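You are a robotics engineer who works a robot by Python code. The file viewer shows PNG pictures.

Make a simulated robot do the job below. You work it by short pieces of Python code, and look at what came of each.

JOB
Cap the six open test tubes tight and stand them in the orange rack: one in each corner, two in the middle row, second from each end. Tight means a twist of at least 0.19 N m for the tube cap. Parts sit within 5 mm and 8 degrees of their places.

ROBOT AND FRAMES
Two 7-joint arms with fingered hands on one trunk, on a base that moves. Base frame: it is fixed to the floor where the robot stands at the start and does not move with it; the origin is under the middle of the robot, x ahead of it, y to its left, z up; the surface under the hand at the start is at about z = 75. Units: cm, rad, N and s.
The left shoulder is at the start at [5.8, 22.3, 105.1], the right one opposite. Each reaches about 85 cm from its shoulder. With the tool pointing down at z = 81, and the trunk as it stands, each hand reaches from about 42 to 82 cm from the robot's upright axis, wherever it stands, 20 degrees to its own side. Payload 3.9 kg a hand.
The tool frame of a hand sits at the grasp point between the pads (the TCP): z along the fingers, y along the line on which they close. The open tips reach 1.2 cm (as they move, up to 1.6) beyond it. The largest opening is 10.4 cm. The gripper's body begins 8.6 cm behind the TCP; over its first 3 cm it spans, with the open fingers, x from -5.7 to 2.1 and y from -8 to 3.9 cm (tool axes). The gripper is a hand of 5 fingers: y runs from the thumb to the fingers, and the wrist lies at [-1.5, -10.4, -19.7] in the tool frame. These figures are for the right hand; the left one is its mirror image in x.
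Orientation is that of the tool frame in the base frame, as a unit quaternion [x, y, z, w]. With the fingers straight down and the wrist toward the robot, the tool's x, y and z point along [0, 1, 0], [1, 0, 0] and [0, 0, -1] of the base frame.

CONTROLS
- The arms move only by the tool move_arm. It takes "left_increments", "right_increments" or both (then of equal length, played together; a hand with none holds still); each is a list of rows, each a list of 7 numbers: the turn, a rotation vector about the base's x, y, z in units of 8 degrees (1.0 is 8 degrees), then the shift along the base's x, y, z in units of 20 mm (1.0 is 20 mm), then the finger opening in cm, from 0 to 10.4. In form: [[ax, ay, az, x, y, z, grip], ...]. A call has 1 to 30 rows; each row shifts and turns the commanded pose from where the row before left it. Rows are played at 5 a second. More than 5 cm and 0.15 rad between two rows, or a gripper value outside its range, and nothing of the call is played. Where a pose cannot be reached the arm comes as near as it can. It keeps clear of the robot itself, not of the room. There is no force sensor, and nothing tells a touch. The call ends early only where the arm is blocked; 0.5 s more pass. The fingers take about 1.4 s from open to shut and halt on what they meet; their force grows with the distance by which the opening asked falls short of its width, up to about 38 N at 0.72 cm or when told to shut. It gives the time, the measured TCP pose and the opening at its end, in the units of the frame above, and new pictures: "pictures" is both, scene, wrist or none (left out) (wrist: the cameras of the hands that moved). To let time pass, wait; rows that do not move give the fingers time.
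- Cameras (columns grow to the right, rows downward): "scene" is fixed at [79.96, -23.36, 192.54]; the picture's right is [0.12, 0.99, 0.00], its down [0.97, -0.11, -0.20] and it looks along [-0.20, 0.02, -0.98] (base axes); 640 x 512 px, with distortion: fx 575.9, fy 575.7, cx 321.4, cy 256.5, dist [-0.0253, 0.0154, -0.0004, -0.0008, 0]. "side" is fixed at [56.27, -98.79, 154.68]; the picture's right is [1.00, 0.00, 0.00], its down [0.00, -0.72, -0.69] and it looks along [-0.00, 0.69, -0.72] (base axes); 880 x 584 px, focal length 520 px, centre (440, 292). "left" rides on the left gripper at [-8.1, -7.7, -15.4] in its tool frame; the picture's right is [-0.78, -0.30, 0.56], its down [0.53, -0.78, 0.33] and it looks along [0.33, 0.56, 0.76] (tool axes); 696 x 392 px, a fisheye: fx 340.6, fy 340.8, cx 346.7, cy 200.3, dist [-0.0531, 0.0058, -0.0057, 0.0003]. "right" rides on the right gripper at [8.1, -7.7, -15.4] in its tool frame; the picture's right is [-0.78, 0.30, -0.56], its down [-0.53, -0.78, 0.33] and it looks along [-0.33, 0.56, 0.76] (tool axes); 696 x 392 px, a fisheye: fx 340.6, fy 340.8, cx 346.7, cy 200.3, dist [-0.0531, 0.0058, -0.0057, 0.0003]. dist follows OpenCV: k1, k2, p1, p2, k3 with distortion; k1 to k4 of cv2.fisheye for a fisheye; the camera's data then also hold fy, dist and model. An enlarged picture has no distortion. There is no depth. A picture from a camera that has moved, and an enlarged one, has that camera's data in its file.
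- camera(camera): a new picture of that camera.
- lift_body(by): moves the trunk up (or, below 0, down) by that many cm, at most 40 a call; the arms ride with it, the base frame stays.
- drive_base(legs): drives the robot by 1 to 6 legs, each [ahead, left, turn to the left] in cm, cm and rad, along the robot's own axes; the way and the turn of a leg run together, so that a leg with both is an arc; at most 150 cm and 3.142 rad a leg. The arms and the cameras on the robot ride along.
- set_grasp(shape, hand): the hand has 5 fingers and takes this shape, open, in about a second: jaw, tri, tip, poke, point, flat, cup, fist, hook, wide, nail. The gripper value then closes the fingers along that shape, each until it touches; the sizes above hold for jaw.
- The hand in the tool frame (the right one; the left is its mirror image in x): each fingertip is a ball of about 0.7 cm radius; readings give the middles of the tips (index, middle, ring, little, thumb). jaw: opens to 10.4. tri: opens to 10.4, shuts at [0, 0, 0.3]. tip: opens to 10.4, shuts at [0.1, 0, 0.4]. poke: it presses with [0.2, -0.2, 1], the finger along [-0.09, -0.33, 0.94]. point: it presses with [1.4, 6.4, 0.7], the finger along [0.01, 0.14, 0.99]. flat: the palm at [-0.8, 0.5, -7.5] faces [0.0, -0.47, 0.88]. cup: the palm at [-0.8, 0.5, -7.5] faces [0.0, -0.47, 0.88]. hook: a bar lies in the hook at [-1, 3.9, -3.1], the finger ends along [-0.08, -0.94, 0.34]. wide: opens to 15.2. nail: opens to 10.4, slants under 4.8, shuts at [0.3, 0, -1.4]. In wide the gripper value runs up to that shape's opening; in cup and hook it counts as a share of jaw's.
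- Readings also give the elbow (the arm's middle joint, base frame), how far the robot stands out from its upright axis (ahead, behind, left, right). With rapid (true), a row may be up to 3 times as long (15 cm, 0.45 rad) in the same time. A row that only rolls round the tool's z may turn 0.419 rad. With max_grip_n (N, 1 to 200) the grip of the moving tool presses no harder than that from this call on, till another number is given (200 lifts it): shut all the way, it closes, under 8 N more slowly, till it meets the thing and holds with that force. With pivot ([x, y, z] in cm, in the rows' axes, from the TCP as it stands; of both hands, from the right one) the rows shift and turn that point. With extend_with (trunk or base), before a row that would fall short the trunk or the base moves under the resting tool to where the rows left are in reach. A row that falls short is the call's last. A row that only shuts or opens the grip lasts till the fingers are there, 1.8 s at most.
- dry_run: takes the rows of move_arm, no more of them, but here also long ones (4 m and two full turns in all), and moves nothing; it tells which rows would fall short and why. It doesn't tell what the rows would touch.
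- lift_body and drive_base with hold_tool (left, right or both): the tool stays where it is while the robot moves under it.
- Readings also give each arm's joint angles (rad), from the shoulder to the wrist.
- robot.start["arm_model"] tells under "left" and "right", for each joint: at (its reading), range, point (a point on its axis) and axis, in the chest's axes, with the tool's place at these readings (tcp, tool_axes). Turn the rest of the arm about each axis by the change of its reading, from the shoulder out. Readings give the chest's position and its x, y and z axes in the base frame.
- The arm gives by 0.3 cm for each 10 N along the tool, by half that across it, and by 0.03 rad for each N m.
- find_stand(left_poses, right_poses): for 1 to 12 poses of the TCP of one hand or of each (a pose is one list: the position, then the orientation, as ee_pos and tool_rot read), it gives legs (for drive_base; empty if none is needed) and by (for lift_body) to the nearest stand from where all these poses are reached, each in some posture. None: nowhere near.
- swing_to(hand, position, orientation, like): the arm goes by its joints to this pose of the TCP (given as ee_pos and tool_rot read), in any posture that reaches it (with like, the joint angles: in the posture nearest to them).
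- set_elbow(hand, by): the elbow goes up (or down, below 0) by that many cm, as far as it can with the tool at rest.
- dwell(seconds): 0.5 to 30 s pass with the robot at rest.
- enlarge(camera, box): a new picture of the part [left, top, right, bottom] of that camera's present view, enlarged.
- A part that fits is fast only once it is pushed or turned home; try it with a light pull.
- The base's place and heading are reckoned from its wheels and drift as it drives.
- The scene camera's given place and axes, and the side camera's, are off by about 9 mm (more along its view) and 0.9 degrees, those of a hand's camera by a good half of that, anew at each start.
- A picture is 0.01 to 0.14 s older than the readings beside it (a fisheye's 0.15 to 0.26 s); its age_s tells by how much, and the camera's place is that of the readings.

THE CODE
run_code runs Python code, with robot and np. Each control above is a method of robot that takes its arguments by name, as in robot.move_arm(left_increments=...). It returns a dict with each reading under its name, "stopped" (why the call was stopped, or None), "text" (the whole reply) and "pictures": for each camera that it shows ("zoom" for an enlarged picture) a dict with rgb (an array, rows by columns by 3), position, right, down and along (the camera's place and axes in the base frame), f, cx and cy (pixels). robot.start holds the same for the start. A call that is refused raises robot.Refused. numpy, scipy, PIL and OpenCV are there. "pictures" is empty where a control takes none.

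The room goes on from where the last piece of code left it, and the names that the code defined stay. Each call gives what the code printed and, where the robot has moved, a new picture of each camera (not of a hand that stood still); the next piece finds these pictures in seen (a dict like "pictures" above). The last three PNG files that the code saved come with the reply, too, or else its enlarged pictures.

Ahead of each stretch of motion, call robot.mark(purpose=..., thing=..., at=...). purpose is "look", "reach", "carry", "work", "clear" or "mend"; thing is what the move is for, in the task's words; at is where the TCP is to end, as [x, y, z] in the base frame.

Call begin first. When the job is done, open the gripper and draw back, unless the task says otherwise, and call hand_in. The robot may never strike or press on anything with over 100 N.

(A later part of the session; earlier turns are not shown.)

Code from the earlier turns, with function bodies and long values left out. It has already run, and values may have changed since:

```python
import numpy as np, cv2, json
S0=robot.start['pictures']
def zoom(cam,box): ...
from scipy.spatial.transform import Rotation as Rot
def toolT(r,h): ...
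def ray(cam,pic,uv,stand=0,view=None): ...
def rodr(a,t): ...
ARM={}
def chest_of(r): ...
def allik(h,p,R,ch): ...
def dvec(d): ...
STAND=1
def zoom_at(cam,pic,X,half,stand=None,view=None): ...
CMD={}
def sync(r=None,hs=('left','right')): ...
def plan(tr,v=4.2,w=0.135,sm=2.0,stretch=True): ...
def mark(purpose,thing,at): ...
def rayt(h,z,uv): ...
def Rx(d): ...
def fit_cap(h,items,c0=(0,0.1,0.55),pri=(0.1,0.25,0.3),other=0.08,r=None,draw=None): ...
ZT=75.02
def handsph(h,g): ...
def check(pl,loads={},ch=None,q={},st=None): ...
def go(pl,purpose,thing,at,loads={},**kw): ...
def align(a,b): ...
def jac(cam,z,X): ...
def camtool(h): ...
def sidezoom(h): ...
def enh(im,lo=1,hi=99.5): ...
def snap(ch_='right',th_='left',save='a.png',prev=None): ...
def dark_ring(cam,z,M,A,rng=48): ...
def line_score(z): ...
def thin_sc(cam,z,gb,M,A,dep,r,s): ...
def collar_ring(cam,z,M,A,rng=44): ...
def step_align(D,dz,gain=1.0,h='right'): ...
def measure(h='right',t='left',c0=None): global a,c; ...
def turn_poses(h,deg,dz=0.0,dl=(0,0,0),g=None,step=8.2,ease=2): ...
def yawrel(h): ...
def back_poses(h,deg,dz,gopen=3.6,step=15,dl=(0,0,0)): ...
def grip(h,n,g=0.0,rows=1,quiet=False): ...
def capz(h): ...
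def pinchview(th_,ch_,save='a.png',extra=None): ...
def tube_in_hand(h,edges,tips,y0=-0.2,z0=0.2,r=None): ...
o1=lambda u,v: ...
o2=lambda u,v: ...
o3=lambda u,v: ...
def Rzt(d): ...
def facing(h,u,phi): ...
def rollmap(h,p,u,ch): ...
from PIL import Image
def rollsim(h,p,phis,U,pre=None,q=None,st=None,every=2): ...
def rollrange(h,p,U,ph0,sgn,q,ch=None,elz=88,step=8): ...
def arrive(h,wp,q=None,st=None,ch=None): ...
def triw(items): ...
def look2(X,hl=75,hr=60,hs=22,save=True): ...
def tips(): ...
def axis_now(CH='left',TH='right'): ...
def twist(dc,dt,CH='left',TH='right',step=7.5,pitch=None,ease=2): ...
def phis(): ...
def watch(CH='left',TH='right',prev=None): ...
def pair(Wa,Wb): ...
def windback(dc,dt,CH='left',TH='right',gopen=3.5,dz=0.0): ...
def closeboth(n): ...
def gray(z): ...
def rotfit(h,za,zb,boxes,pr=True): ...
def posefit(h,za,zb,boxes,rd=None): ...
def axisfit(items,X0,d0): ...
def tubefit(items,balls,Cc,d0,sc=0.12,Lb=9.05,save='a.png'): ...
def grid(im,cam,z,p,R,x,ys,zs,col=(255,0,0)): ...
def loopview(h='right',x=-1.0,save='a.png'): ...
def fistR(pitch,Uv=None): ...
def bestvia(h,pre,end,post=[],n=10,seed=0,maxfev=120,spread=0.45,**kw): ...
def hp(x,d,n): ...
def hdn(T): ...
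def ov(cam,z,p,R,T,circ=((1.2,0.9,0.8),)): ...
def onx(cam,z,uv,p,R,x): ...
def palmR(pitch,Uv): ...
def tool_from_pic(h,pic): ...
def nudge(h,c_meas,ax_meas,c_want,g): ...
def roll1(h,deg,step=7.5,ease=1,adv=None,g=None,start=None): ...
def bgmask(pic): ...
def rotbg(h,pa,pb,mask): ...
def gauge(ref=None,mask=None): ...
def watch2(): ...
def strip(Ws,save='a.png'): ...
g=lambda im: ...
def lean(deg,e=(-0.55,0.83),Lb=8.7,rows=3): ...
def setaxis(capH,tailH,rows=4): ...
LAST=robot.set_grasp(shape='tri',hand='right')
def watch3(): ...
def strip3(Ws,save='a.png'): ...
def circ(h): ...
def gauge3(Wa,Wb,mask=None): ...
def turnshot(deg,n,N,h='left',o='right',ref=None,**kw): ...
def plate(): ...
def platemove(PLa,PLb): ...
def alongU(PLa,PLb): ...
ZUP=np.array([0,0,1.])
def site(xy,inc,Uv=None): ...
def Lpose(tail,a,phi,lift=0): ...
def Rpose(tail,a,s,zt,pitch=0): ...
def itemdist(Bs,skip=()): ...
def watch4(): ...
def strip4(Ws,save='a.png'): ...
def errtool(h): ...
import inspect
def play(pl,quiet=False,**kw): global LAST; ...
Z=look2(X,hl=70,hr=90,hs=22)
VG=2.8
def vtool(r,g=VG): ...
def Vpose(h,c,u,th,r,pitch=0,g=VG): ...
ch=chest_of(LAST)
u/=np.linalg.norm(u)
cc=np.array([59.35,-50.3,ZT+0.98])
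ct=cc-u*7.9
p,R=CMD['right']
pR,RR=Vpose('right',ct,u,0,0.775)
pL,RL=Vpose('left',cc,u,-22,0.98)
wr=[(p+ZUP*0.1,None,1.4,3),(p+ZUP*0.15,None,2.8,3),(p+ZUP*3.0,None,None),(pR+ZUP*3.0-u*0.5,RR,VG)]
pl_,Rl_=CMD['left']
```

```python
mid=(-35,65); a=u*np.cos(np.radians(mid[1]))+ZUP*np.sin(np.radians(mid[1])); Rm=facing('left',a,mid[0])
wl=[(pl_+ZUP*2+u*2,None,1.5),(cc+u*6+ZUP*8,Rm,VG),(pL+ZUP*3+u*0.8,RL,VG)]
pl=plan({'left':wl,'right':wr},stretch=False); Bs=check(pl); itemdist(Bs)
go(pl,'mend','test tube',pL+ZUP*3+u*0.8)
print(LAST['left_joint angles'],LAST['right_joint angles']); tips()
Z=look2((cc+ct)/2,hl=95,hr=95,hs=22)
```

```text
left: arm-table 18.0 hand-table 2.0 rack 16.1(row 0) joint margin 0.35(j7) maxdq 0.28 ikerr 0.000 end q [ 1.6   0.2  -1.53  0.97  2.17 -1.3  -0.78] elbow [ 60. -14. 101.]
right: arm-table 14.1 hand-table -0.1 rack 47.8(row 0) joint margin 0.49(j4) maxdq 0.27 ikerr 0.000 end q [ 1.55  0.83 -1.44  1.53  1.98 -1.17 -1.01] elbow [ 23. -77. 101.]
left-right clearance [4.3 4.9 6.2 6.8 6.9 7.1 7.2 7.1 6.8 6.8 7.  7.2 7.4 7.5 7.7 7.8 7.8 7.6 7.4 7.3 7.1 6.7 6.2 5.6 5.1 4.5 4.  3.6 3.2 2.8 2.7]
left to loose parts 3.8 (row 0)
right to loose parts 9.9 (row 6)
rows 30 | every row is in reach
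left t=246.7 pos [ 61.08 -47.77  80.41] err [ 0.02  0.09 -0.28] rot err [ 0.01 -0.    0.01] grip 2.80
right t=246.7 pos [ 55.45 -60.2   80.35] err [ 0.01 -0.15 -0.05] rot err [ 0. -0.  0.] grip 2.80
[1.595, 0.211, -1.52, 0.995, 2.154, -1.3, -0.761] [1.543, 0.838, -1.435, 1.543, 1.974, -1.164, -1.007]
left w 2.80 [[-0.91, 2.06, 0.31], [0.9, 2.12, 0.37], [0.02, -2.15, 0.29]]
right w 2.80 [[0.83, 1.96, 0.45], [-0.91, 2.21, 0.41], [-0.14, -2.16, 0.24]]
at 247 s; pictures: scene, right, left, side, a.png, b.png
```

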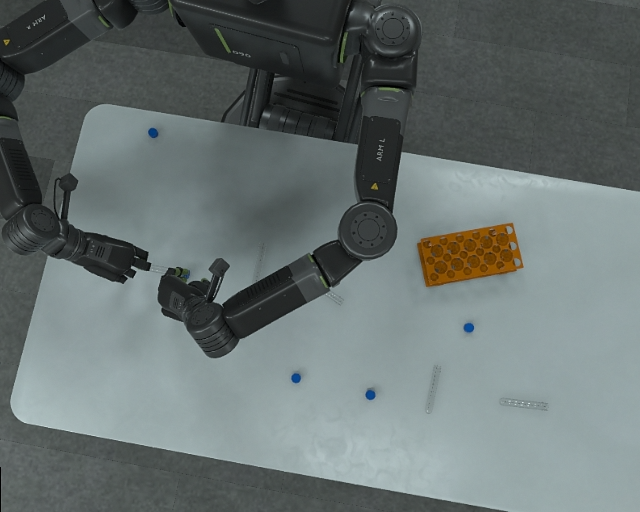

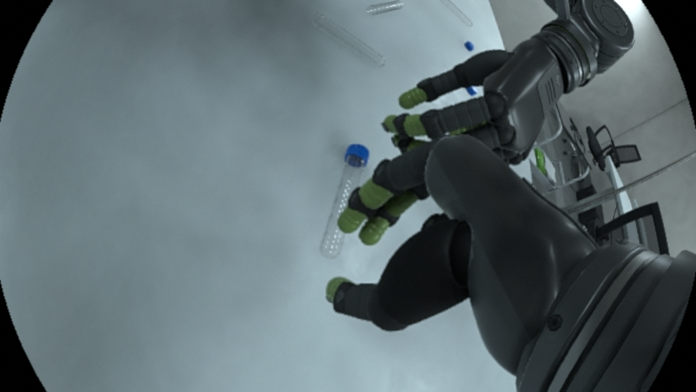

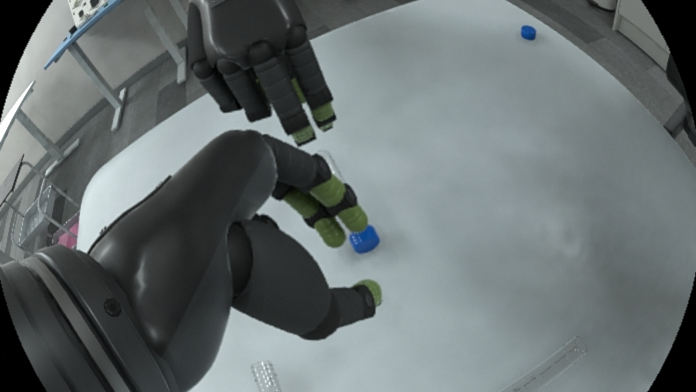

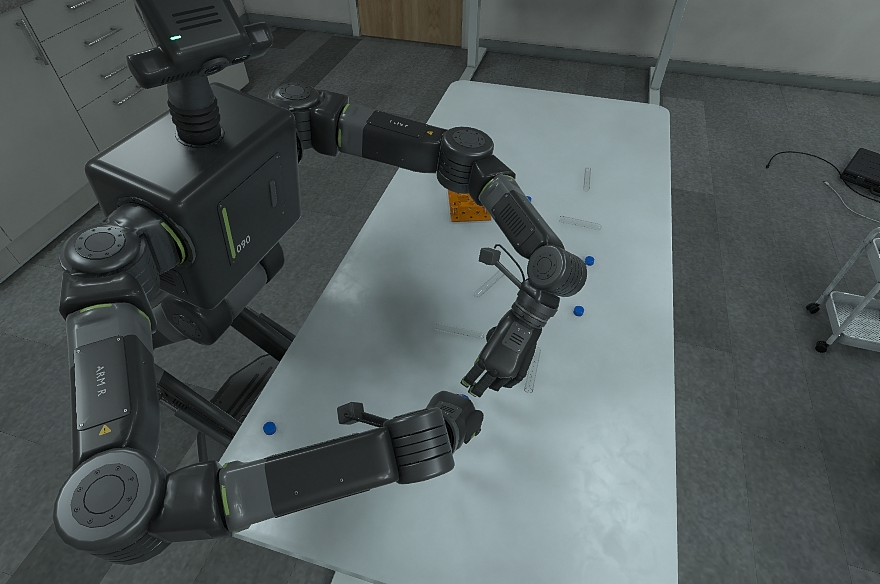

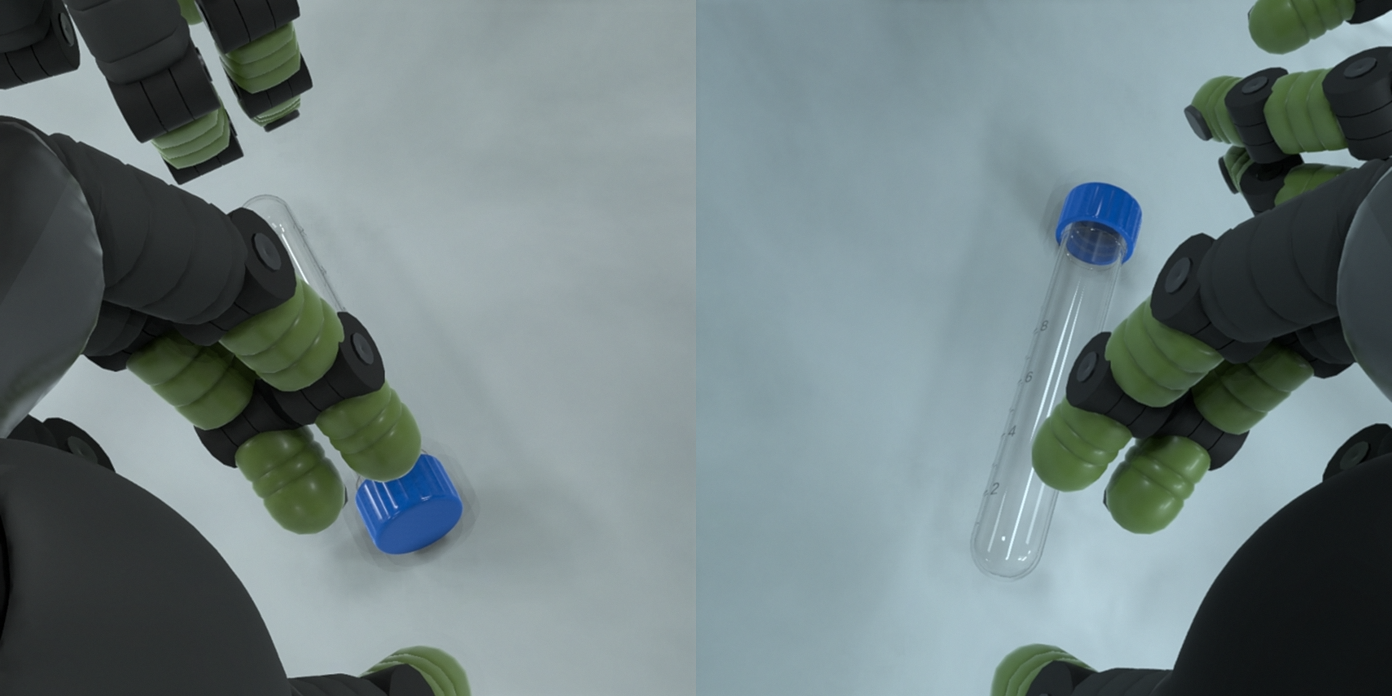

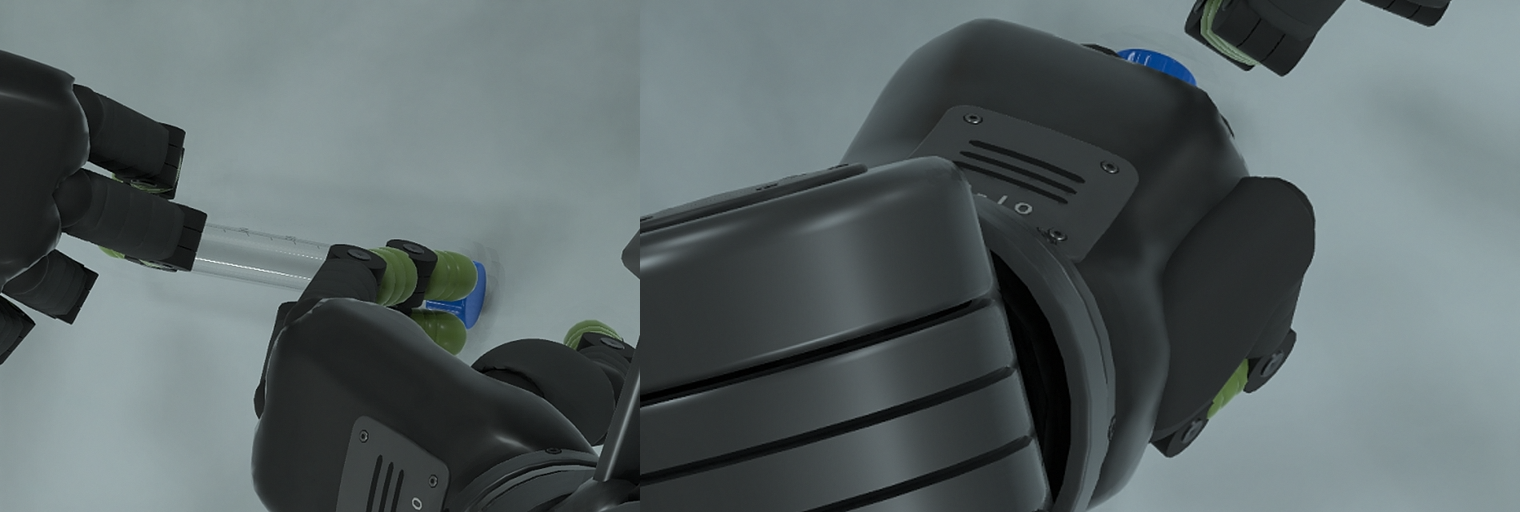

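```python
def onplane(cam,z,uv,zz):
    o,d=ray(cam,z,uv,STAND); return o+d*(zz-o[2])/d[2]
for cam,uc,ub in(('left',(409,500),(266,218)),('right',(403,224),(311,544))):
    a=onplane(cam,Z[cam],uc,ZT+0.97); b=onplane(cam,Z[cam],ub,ZT+0.775); print(cam,a,b,np.linalg.norm(a-b),np.degrees(np.arctan2(*(a-b)[[1,0]])))
triw([('left',Z['left'],(409,500)),('right',Z['right'],(403,224))]); triw([('left',Z['left'],(266,218)),('right',Z['right'],(311,544))])
print([onplane('scene',Z['scene'],uv,ZT+0.85) for uv in [(210,249),(320,268)]])
```

```text
left [ 59.33 -50.16  75.99] [ 56.79 -58.68  75.8 ] 8.884148488759454 73.3987797268533
right [ 59.41 -50.14  75.99] [ 56.93 -58.56  75.8 ] 8.780544746730067 73.57779065952047
tri [ 59.36 -50.16  76.04] resid [0.03, 0.03]
tri [ 56.84 -58.59  75.92] resid [0.02, 0.02]
[array([ 57.24, -57.21,  75.87]), array([ 58.14, -54.08,  75.87])]
at 247 s; pictures: none, as the robot has not moved
```

```python
TOL={'left':2.2,'right':2.2}
CMP=np.diag([0.015,0.015,0.03])
def Vcmd(h,c,u,th,r,N,f=0,sink=0.0,tau=0.0):
    """command that presses N down and f along the cap's rolling direction"""
    d=np.cross(-u,ZUP); p,R=Vpose(h,c-ZUP*sink,u,th,r); F=-ZUP*N+d*f; M=np.cross((c-p)/100,F)-u*tau
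    return p+R@CMP@R.T@F,Rot.from_rotvec(0.03*M).as_matrix()@R,VG
def Vforce(h):
    p,R=toolT(LAST,h); e=CMD[h][0]-p-EV[h]; F=R@np.linalg.inv(CMP)@R.T@e; d=np.cross(-u,ZUP); return np.round([-F[2],F@d,F@u],0)
cc=np.array([59.36,-50.16,ZT+0.98]); cb=np.array([56.86,-58.6,ZT+0.775]); u=cc-cb; u[2]=0; u/=np.linalg.norm(u); d=np.cross(-u,ZUP)
ct=cb+u*1.0+ZUP*0.02; cv=cc-u*0.08
EV={h:CMD[h][0]-toolT(LAST,h)[0] for h in CMD}; print(EV)
pR,RR=Vpose('right',ct,u,0,0.775); pL,RL=Vpose('left',cv,u,-22,0.98)
wr=[(pR+ZUP*0.7,RR,VG,3),(pR,RR,VG,2),Vcmd('right',ct,u,0,0.775,20,sink=0.15)+(2,)]
wl=[(pL-RL[:,2]*0.7,RL,VG,4),(pL,RL,VG,2),Vcmd('left',cv,u,-22,0.98,18,sink=0.15)+(2,)]
pl=plan({'left':wl,'right':wr},stretch=False,sm=1.0); Bs=check(pl)
go(pl,'work','tube cap',pL)
print(Vforce('left'),Vforce('right'))
def watch5(hs=42):
    o={'L':robot.camera(camera='left')['pictures']['left'],'R':robot.camera(camera='right')['pictures']['right'],'rd':LAST}
    o['c']=zoom('left',[300,165,410,275]); o['t']=zoom('right',[305,175,415,285]); o['scene']=zoom_at('scene',S0['scene'],(cc+ct)/2,26); tips(); return o
def strip5(Ws,save='a.png'):
    g=lambda im:np.clip((im/255.)**0.8*255,0,255).astype(np.uint8); w=min(640,1560//len(Ws))
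    rs=lambda im:cv2.resize(g(im),(w,int(round(im.shape[0]*w/im.shape[1]))),interpolation=cv2.INTER_AREA)
    Image.fromarray(np.vstack([np.hstack([rs(W['c']['rgb']) for W in Ws]),np.hstack([rs(W['t']['rgb']) for W in Ws]),np.hstack([rs(W['scene']['rgb'][110:400,20:620]) for W in Ws])])).save(save)
V0=watch5(); strip5([V0])
```

```text
{'left': array([-0.02, -0.09,  0.28]), 'right': array([-0.01,  0.15,  0.05])}
left: arm-table 15.4 hand-table 0.5 rack 15.7(row 9) joint margin 0.60(j2) maxdq 0.03 ikerr 0.000 end q [ 1.54  0.22 -1.55  1.03  2.11 -1.18 -0.7 ] elbow [ 59. -14.  99.]
right: arm-table 17.0 hand-table 0.4 rack 53.2(row 8) joint margin 0.81(j6) maxdq 0.04 ikerr 0.000 end q [ 1.49  0.75 -1.45  1.42  1.97 -1.19 -1.14] elbow [ 26. -76.  99.]
left-right clearance [2.7 2.4 2.1 1.7 1.5 1.5 1.4 1.3 1.3 1.2]
rows 9 | every row is in reach
left t=249.0 pos [ 60.55 -48.32  77.88] err [0.05 0.07 0.85] rot err [-0.02  0.01  0.01] grip 2.67
right t=249.0 pos [ 56.55 -59.5   77.62] err [0.   0.15 0.98] rot err [ 0.02 -0.01  0.  ] grip 2.80
[ 42. -10.   1.] [ 34.  -6. -20.]
left w 2.67 [[-0.89, 1.85, 0.41], [0.9, 2.12, 0.37], [0.02, -2.15, 0.29]]
right w 2.80 [[0.92, 1.86, 0.24], [-0.91, 2.21, 0.41], [-0.14, -2.16, 0.24]]
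at 249 s; pictures: scene, right, left, side, a.png
```

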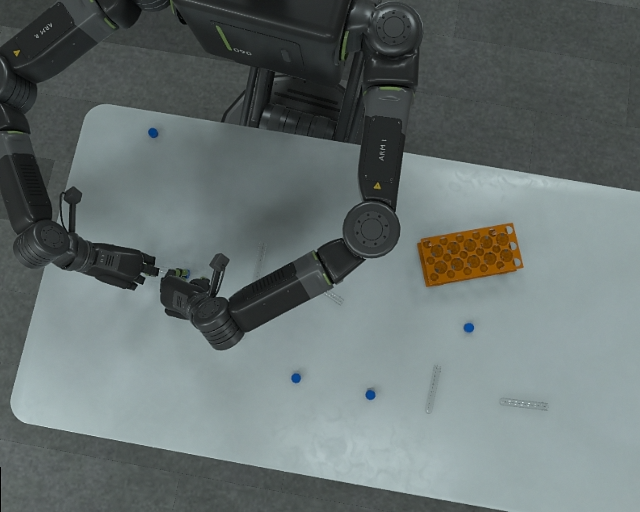

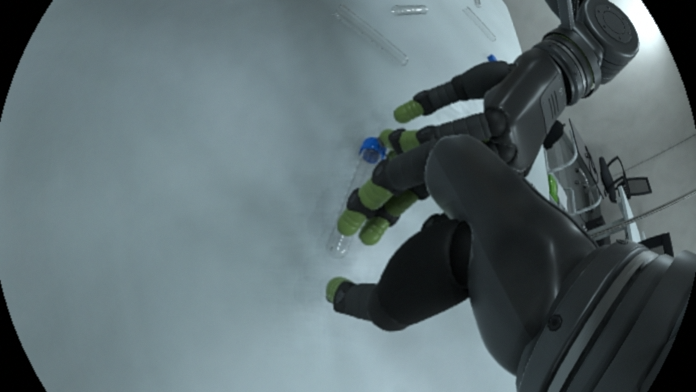

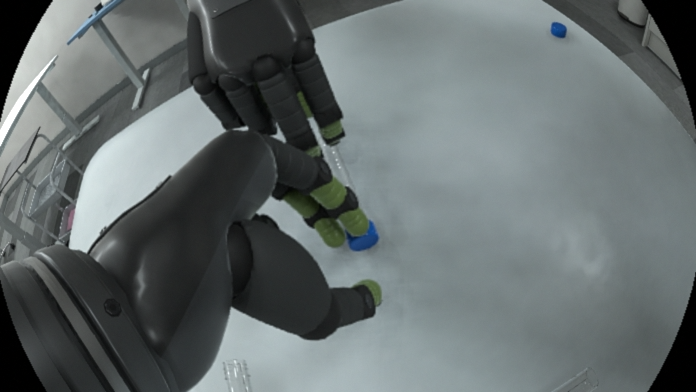

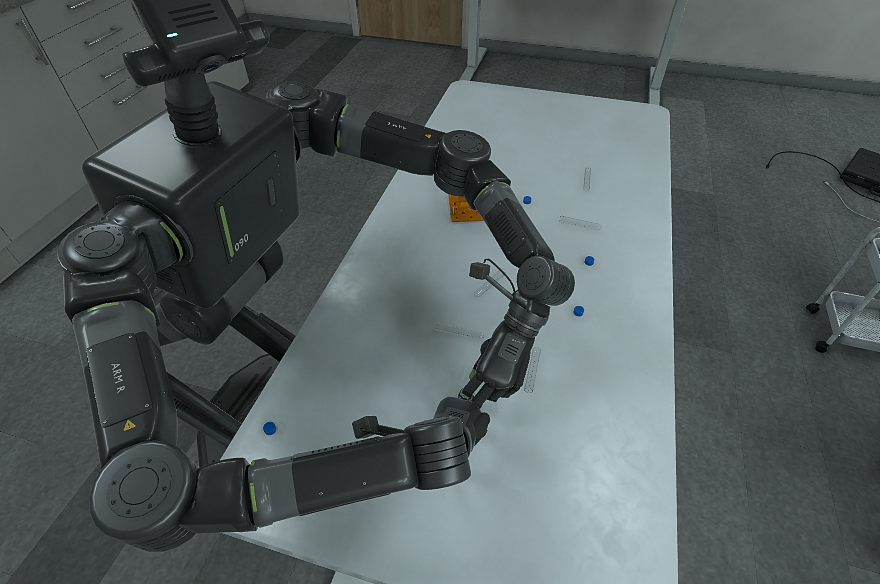

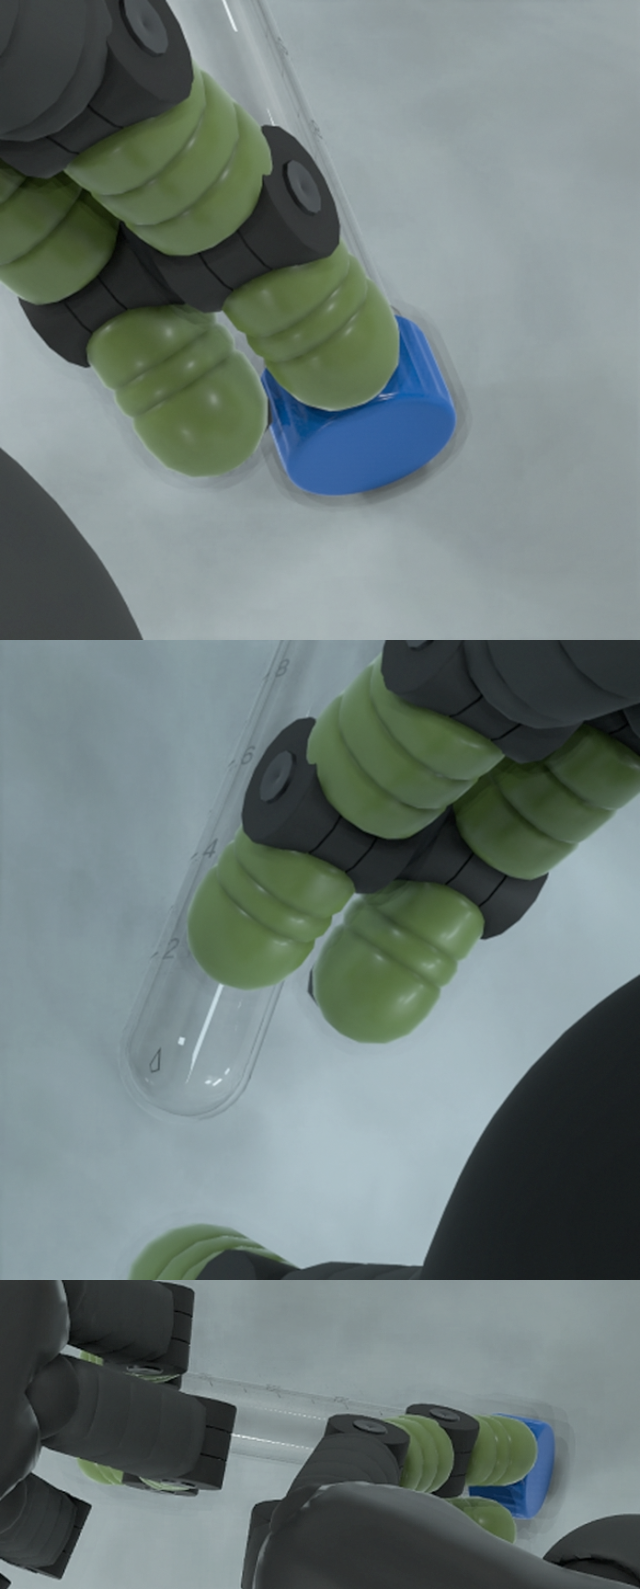

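```python
pl_,Rl_=toolT(LAST,'left'); pr_,Rr_=toolT(LAST,'right')
za=zoom_at('right',V0['R'],cc+ZUP*1.0,32); zb=zoom_at('left',V0['L'],ct+ZUP*1.0,32)
zc=zoom_at('side',S0['side'],cc+ZUP*1.0,30)
g=lambda im:np.clip((im/255.)**0.75*255,0,255).astype(np.uint8)
Image.fromarray(np.hstack([g(za['rgb']),g(zb['rgb'])])).save('a.png'); Image.fromarray(g(zc['rgb'])).save('b.png')
k=696/640
b=onplane('right',V0['t'],(188*k,(1050-640)*k),ZT+0.775); print('ball',b,Rr_.T@(b-pr_))
c_,a_,ims=fit_cap('left',[('left',V0['c'])],c0=Rl_.T@(cc-pl_)) if False else (None,None,None)
t=onplane('left',V0['c'],(372*k,443*k),ZT+0.98); print('cap top',t,Rl_.T@(t-u*0.56-pl_))
print(Rl_.T@(cc-pl_),Rr_.T@(ct-pr_))
```

```text
ball [ 57.05 -58.7   75.8 ] [-0.24  0.9   1.83]
cap top [ 59.24 -49.67  76.  ] [-0.12  2.21  2.09]
[0.12 2.08 1.99] [-0.03  1.94  1.82]
at 249 s; pictures: a.png, b.png
```

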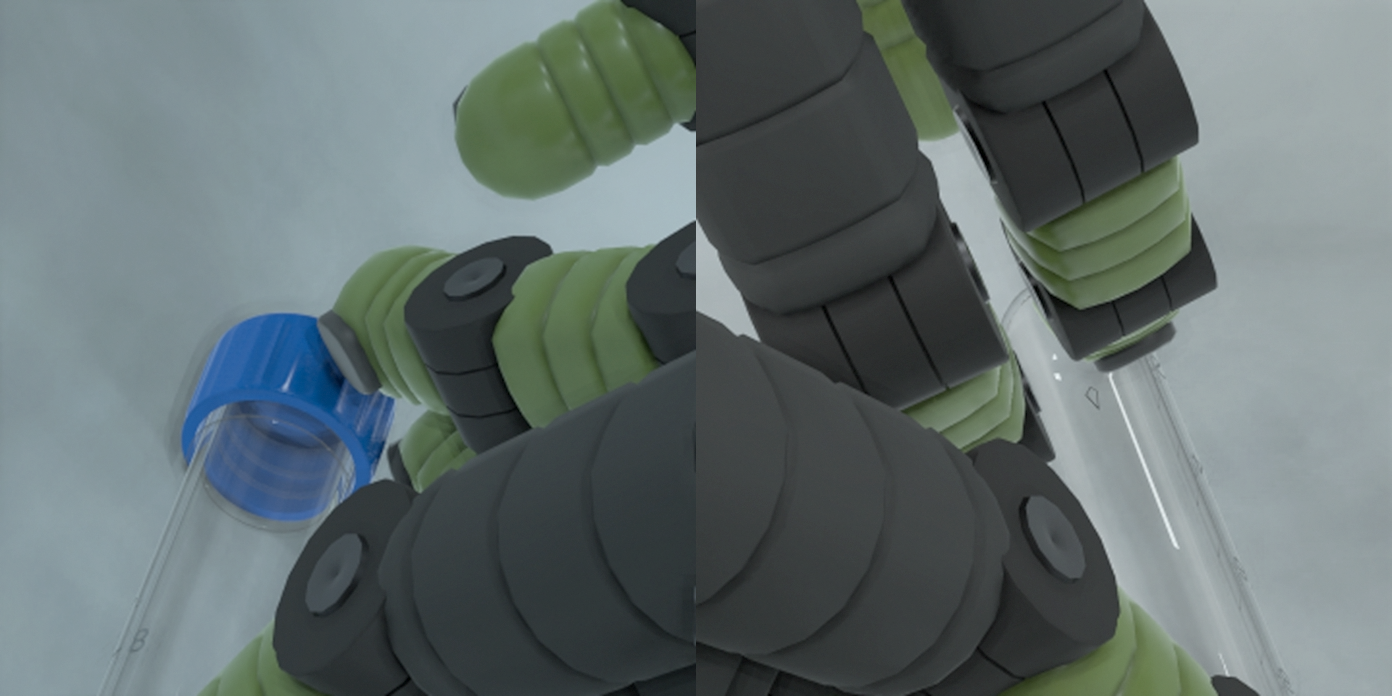

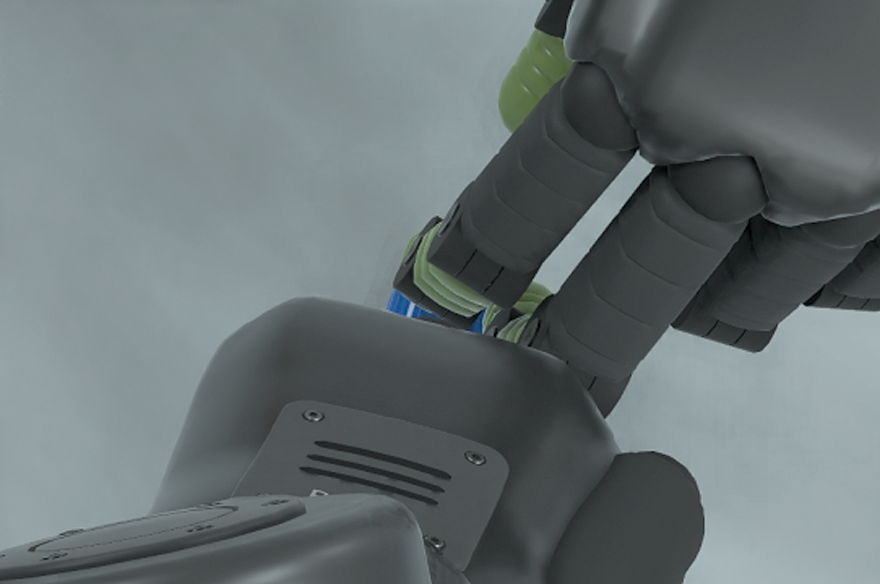

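```python
def vtool(r,g=VG): return np.array([0,0.7+g/2,r+1.03])
EV={h:np.zeros(3) for h in CMD}; print(Vforce('left'),Vforce('right'))
NL,NR=33,38
def Vroll(th0,th1,f0,f1,s0=0,n=5,thr=(0,0),sr0=0):
    pl={'left':[(*CMD['left'],VG)],'right':[(*CMD['right'],VG)]}
    for t in np.arange(1,n+1)/n:
        f=f0+(f1-f0)*min(1,t*2); th=th0+(th1-th0)*t; tr=thr[0]+(thr[1]-thr[0])*t
        pl['left'].append(Vcmd('left',cv+d*(s0+0.98*np.radians(th-th0)),u,th,0.98,NL,f))
        pl['right'].append(Vcmd('right',ct+d*(sr0+0.775*np.radians(tr-thr[0])),u,tr,0.775,NR,-f))
    return pl
pl=Vroll(-22,-2,0,16,n=6)
for h in pl: print(h,[ (p-CMD[h][0]).round(2).tolist() for p,R,g in pl[h][1::2]])
mark('work','tube cap',pl['left'][-1][0]); play(pl)
print(Vforce('left'),Vforce('right'))
V1=watch5(); strip5([V0,V1])
```

```text
[32. -8. -5.] [ 33.  -3. -10.]
left [[-0.23, 0.07, -0.09], [-0.66, 0.2, -0.09], [-0.93, 0.28, -0.04]]
right [[0.08, -0.02, -0.16], [0.23, -0.07, -0.16], [0.23, -0.07, -0.16]]
left t=250.8 pos [ 59.44 -48.17  77.88] err [ 0.01 -0.1   0.87] rot err [-0.02  0.    0.01] grip 2.82
right t=250.8 pos [ 56.55 -59.7   77.52] err [-0.23  0.02  1.04] rot err [ 0.02 -0.01  0.01] grip 2.76
[29.  2.  6.] [ 35. -15.   3.]
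left w 2.82 [[-0.95, 2.77, 0.63], [0.87, 1.96, 0.22], [0.02, -2.15, 0.29]]
right w 2.76 [[0.89, 2.19, 0.48], [-0.91, 2.06, 0.42], [-0.14, -2.16, 0.24]]
at 251 s; pictures: scene, left, side, a.png
```

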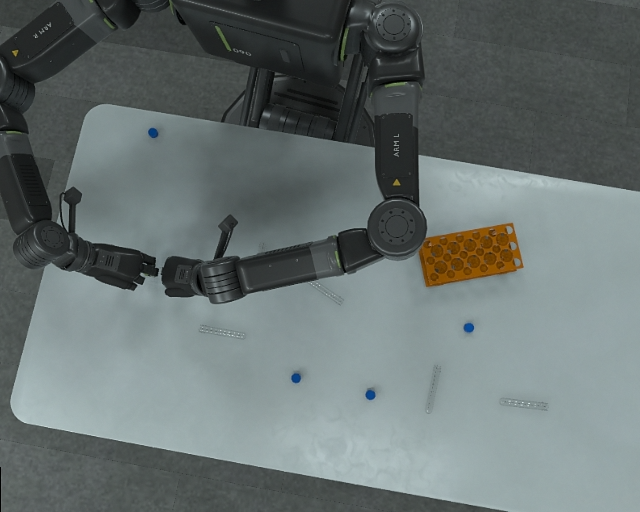

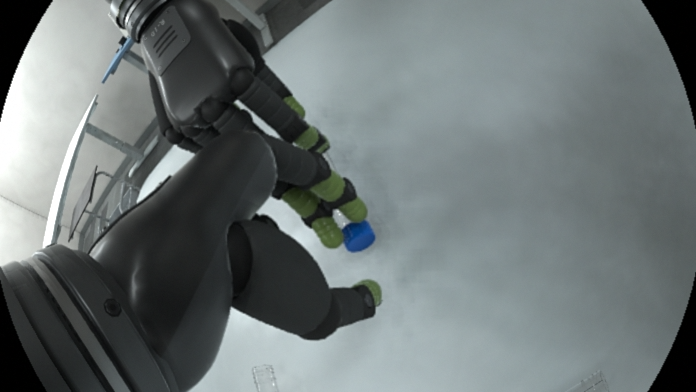

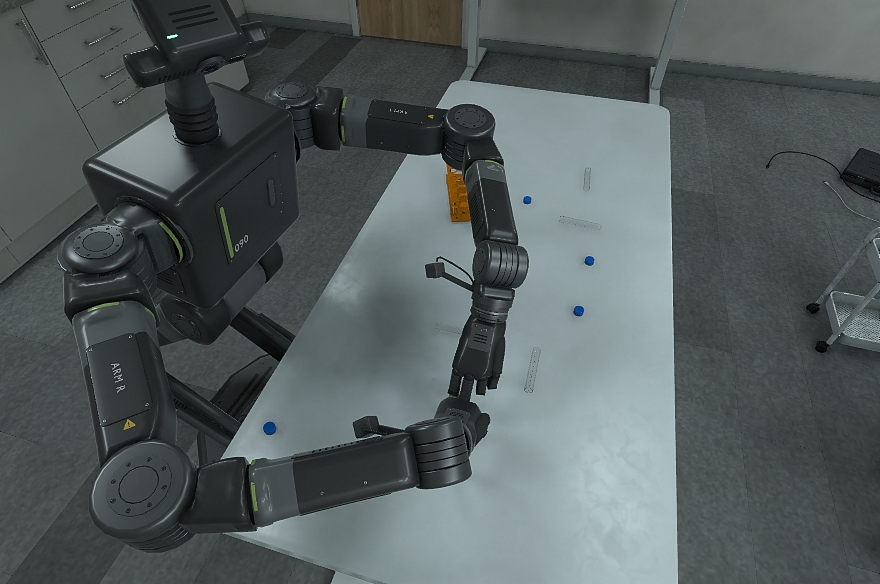

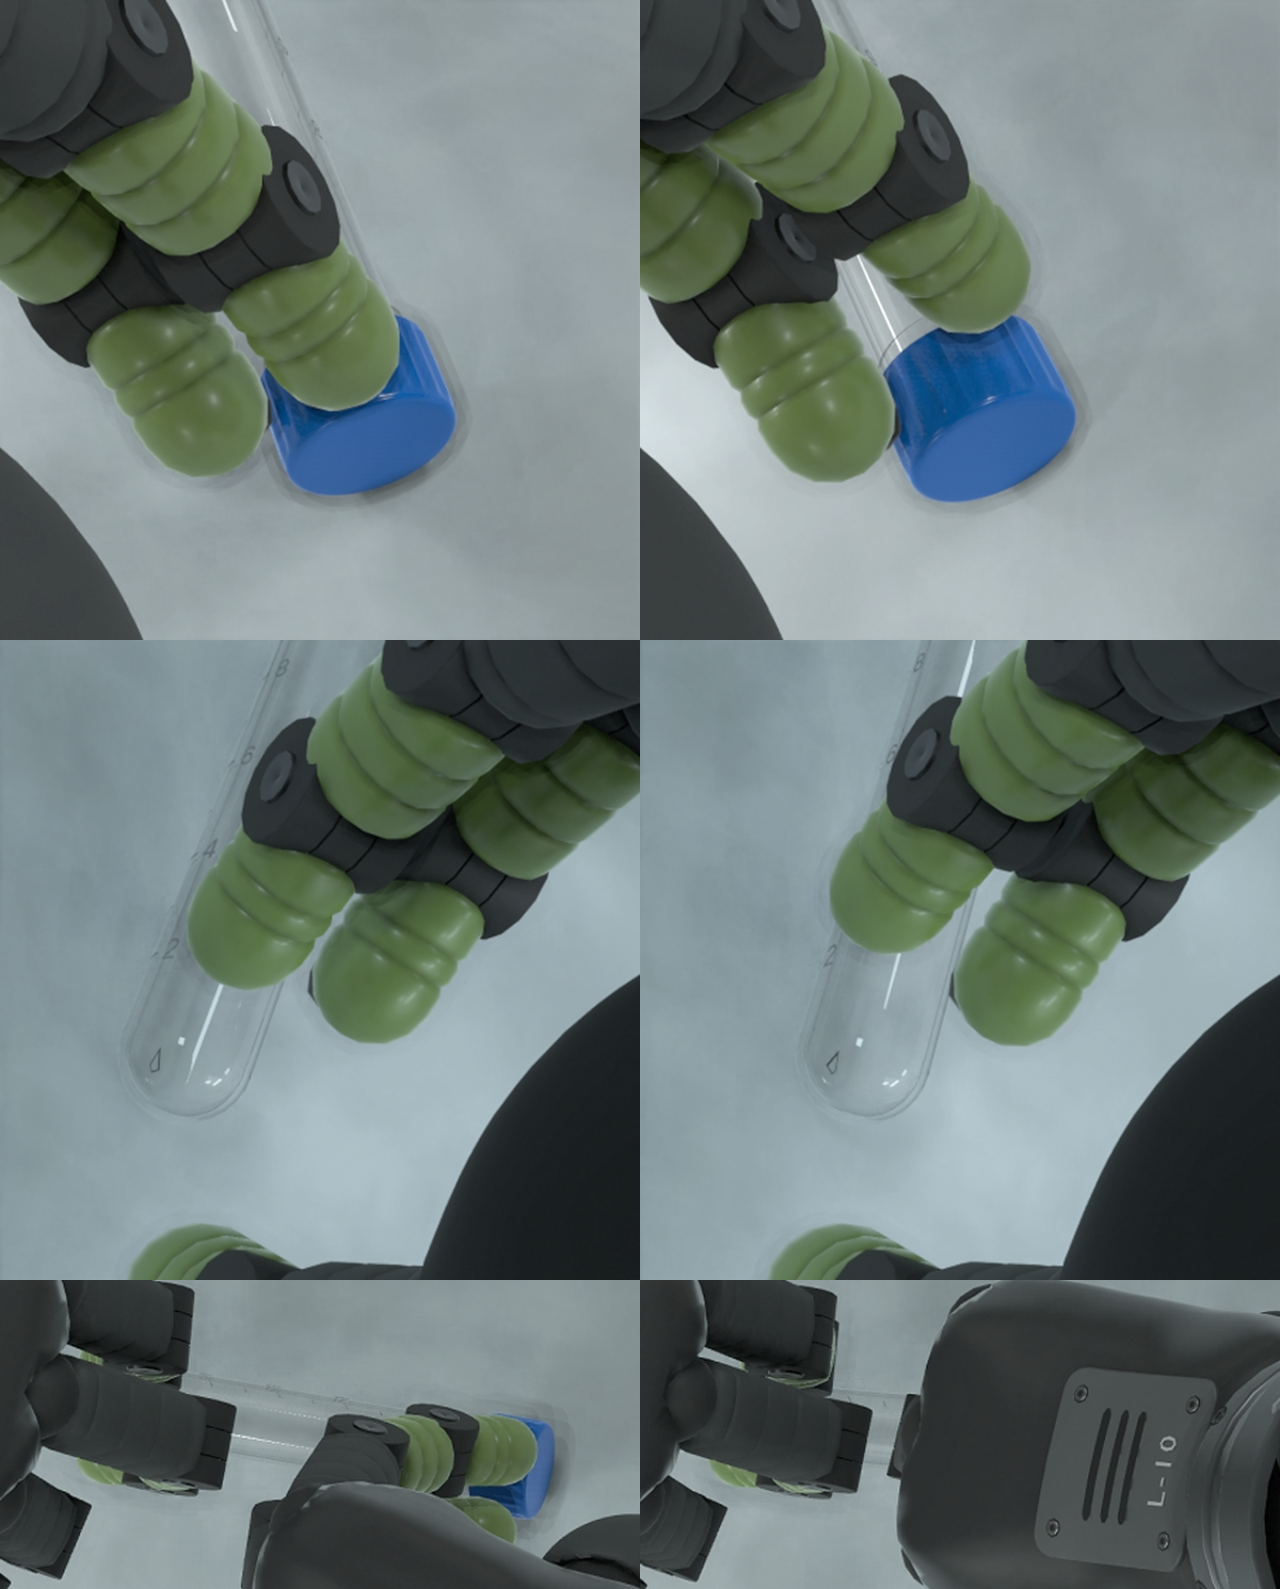

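```python
def tipyz(h,z,uv,x):
    o,d_=rayt(h,z,uv); return (o+d_*(x-o[0])/d_[0]).round(2)
def tipxy(h,z,uv,zz=0.37):
    o,d_=rayt(h,z,uv); return (o+d_*(zz-o[2])/d_[2]).round(2)
k=696/640
print('right index',tipxy('right',Z['right'],(374,452)),tipxy('right',V0['t'],(249*k,289*k)),tipxy('right',V1['t'],(250*k,253*k)))
print('right middle',tipxy('right',Z['right'],(447,497)),tipxy('right',V0['t'],(374*k,343*k)),tipxy('right',V1['t'],(376*k,345*k)))
print('left index',tipxy('left',Z['left'],(381,441)),tipxy('left',V0['c'],(337*k,348*k)),tipxy('left',V1['c'],(328*k,272*k)))
print('left middle',tipxy('left',Z['left'],(304,495)),tipxy('left',V0['c'],(204*k,412*k)),tipxy('left',V1['c'],(192*k,417*k)))
za=zoom_at('right',V1['R'],cc+d*0.6+ZUP*1.0,32); zb=zoom_at('left',V1['L'],ct+ZUP*1.0,32)
Image.fromarray(np.hstack([g(za['rgb']),g(zb['rgb'])])).save('a.png')
zc=zoom_at('side',S0['side'],cc+ZUP*1.0,30); Image.fromarray(g(zc['rgb'])).save('b.png')
print(LAST['text'])
```

```text
right index [0.75 2.01 0.37] [0.72 1.76 0.37] [0.86 2.16 0.37]
right middle [-0.96  2.07  0.37] [-0.96  2.07  0.37] [-1.    2.06  0.37]
left index [-1.    2.12  0.37] [-1.    1.81  0.37] [-1.22  2.64  0.37]
left middle [0.73 2.08 0.37] [0.69 2.06 0.37] [0.85 2.09 0.37]
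time: 250.8
left_ee_pos: [59.44, -48.17, 77.88]
left_tool_rot: [0.989, -0.145, -0.019, -0.003]
left_grip_width: 2.82
left_shape: tri
left_fingertips: [[-0.95, 2.77, 0.63], [0.87, 1.96, 0.22], [2.47, -0.64, -5.48], [3.58, -0.79, -6.19], [0.02, -2.15, 0.29]]
left_joint angles: [1.649, 0.363, -1.684, 1.454, 1.84, -0.843, -0.499]
left_elbow: [60.73, -9.19, 102.31]
right_ee_pos: [56.55, -59.7, 77.52]
right_tool_rot: [0.142, 0.99, -0.003, 0.004]
right_grip_width: 2.76
right_shape: tri
right_fingertips: [[0.89, 2.19, 0.48], [-0.91, 2.06, 0.42], [-2.49, -0.73, -5.6], [-3.61, -0.82, -6.26], [-0.14, -2.16, 0.24]]
right_joint angles: [1.515, 0.752, -1.463, 1.422, 1.993, -1.189, -1.152]
right_elbow: [25.26, -76.24, 99.73]
left joints allow a turn about the tool's z of: [1.396, -3.491]
right joints allow a turn about the tool's z of: [3.665, -2.094]
trunk travel left (down, up): [-17.5, 21.6]
robot x, y, heading: [14.01, -24.14, -0.391]
stands out: [60.5, 42.5, 38.8, 50.4]
chest position: [15.64, -25.31, 105.77]
chest axes: [[0.9102, -0.3798, -0.1649], [0.3853, 0.9228, 0.001], [0.1518, -0.0644, 0.9863]]
at 251 s; pictures: a.png, b.png
```

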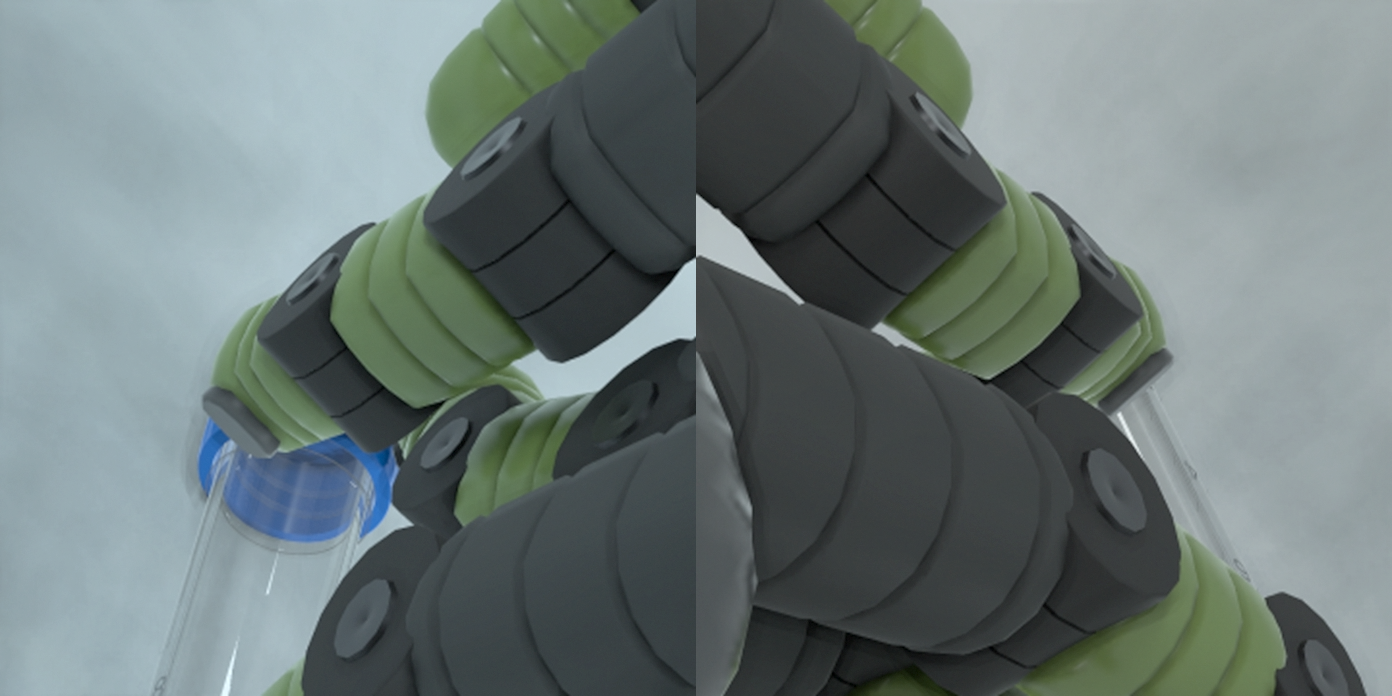

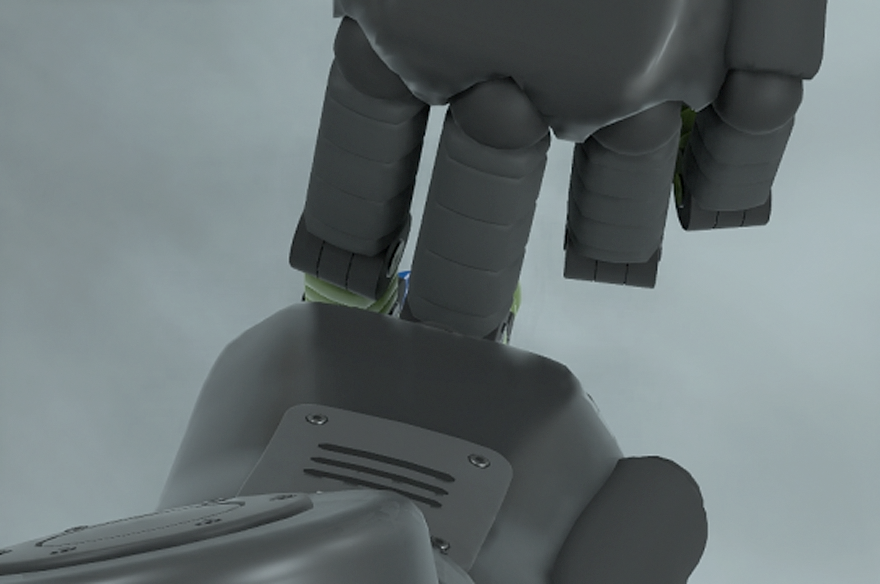

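```python
LAST=robot.dwell(seconds=1.0)
print(Vforce('left'),Vforce('right'))
V2=watch5(); strip5([V1,V2])
```

```text
[25.  9. 11.] [39.  0. -3.]
left w 2.76 [[-0.9, 2.4, 0.4], [0.96, 1.78, 0.34], [0.02, -2.15, 0.29]]
right w 2.88 [[0.96, 2.3, 0.41], [-0.85, 2.07, 0.27], [-0.14, -2.16, 0.24]]
at 252 s; pictures: scene, side, a.png
```

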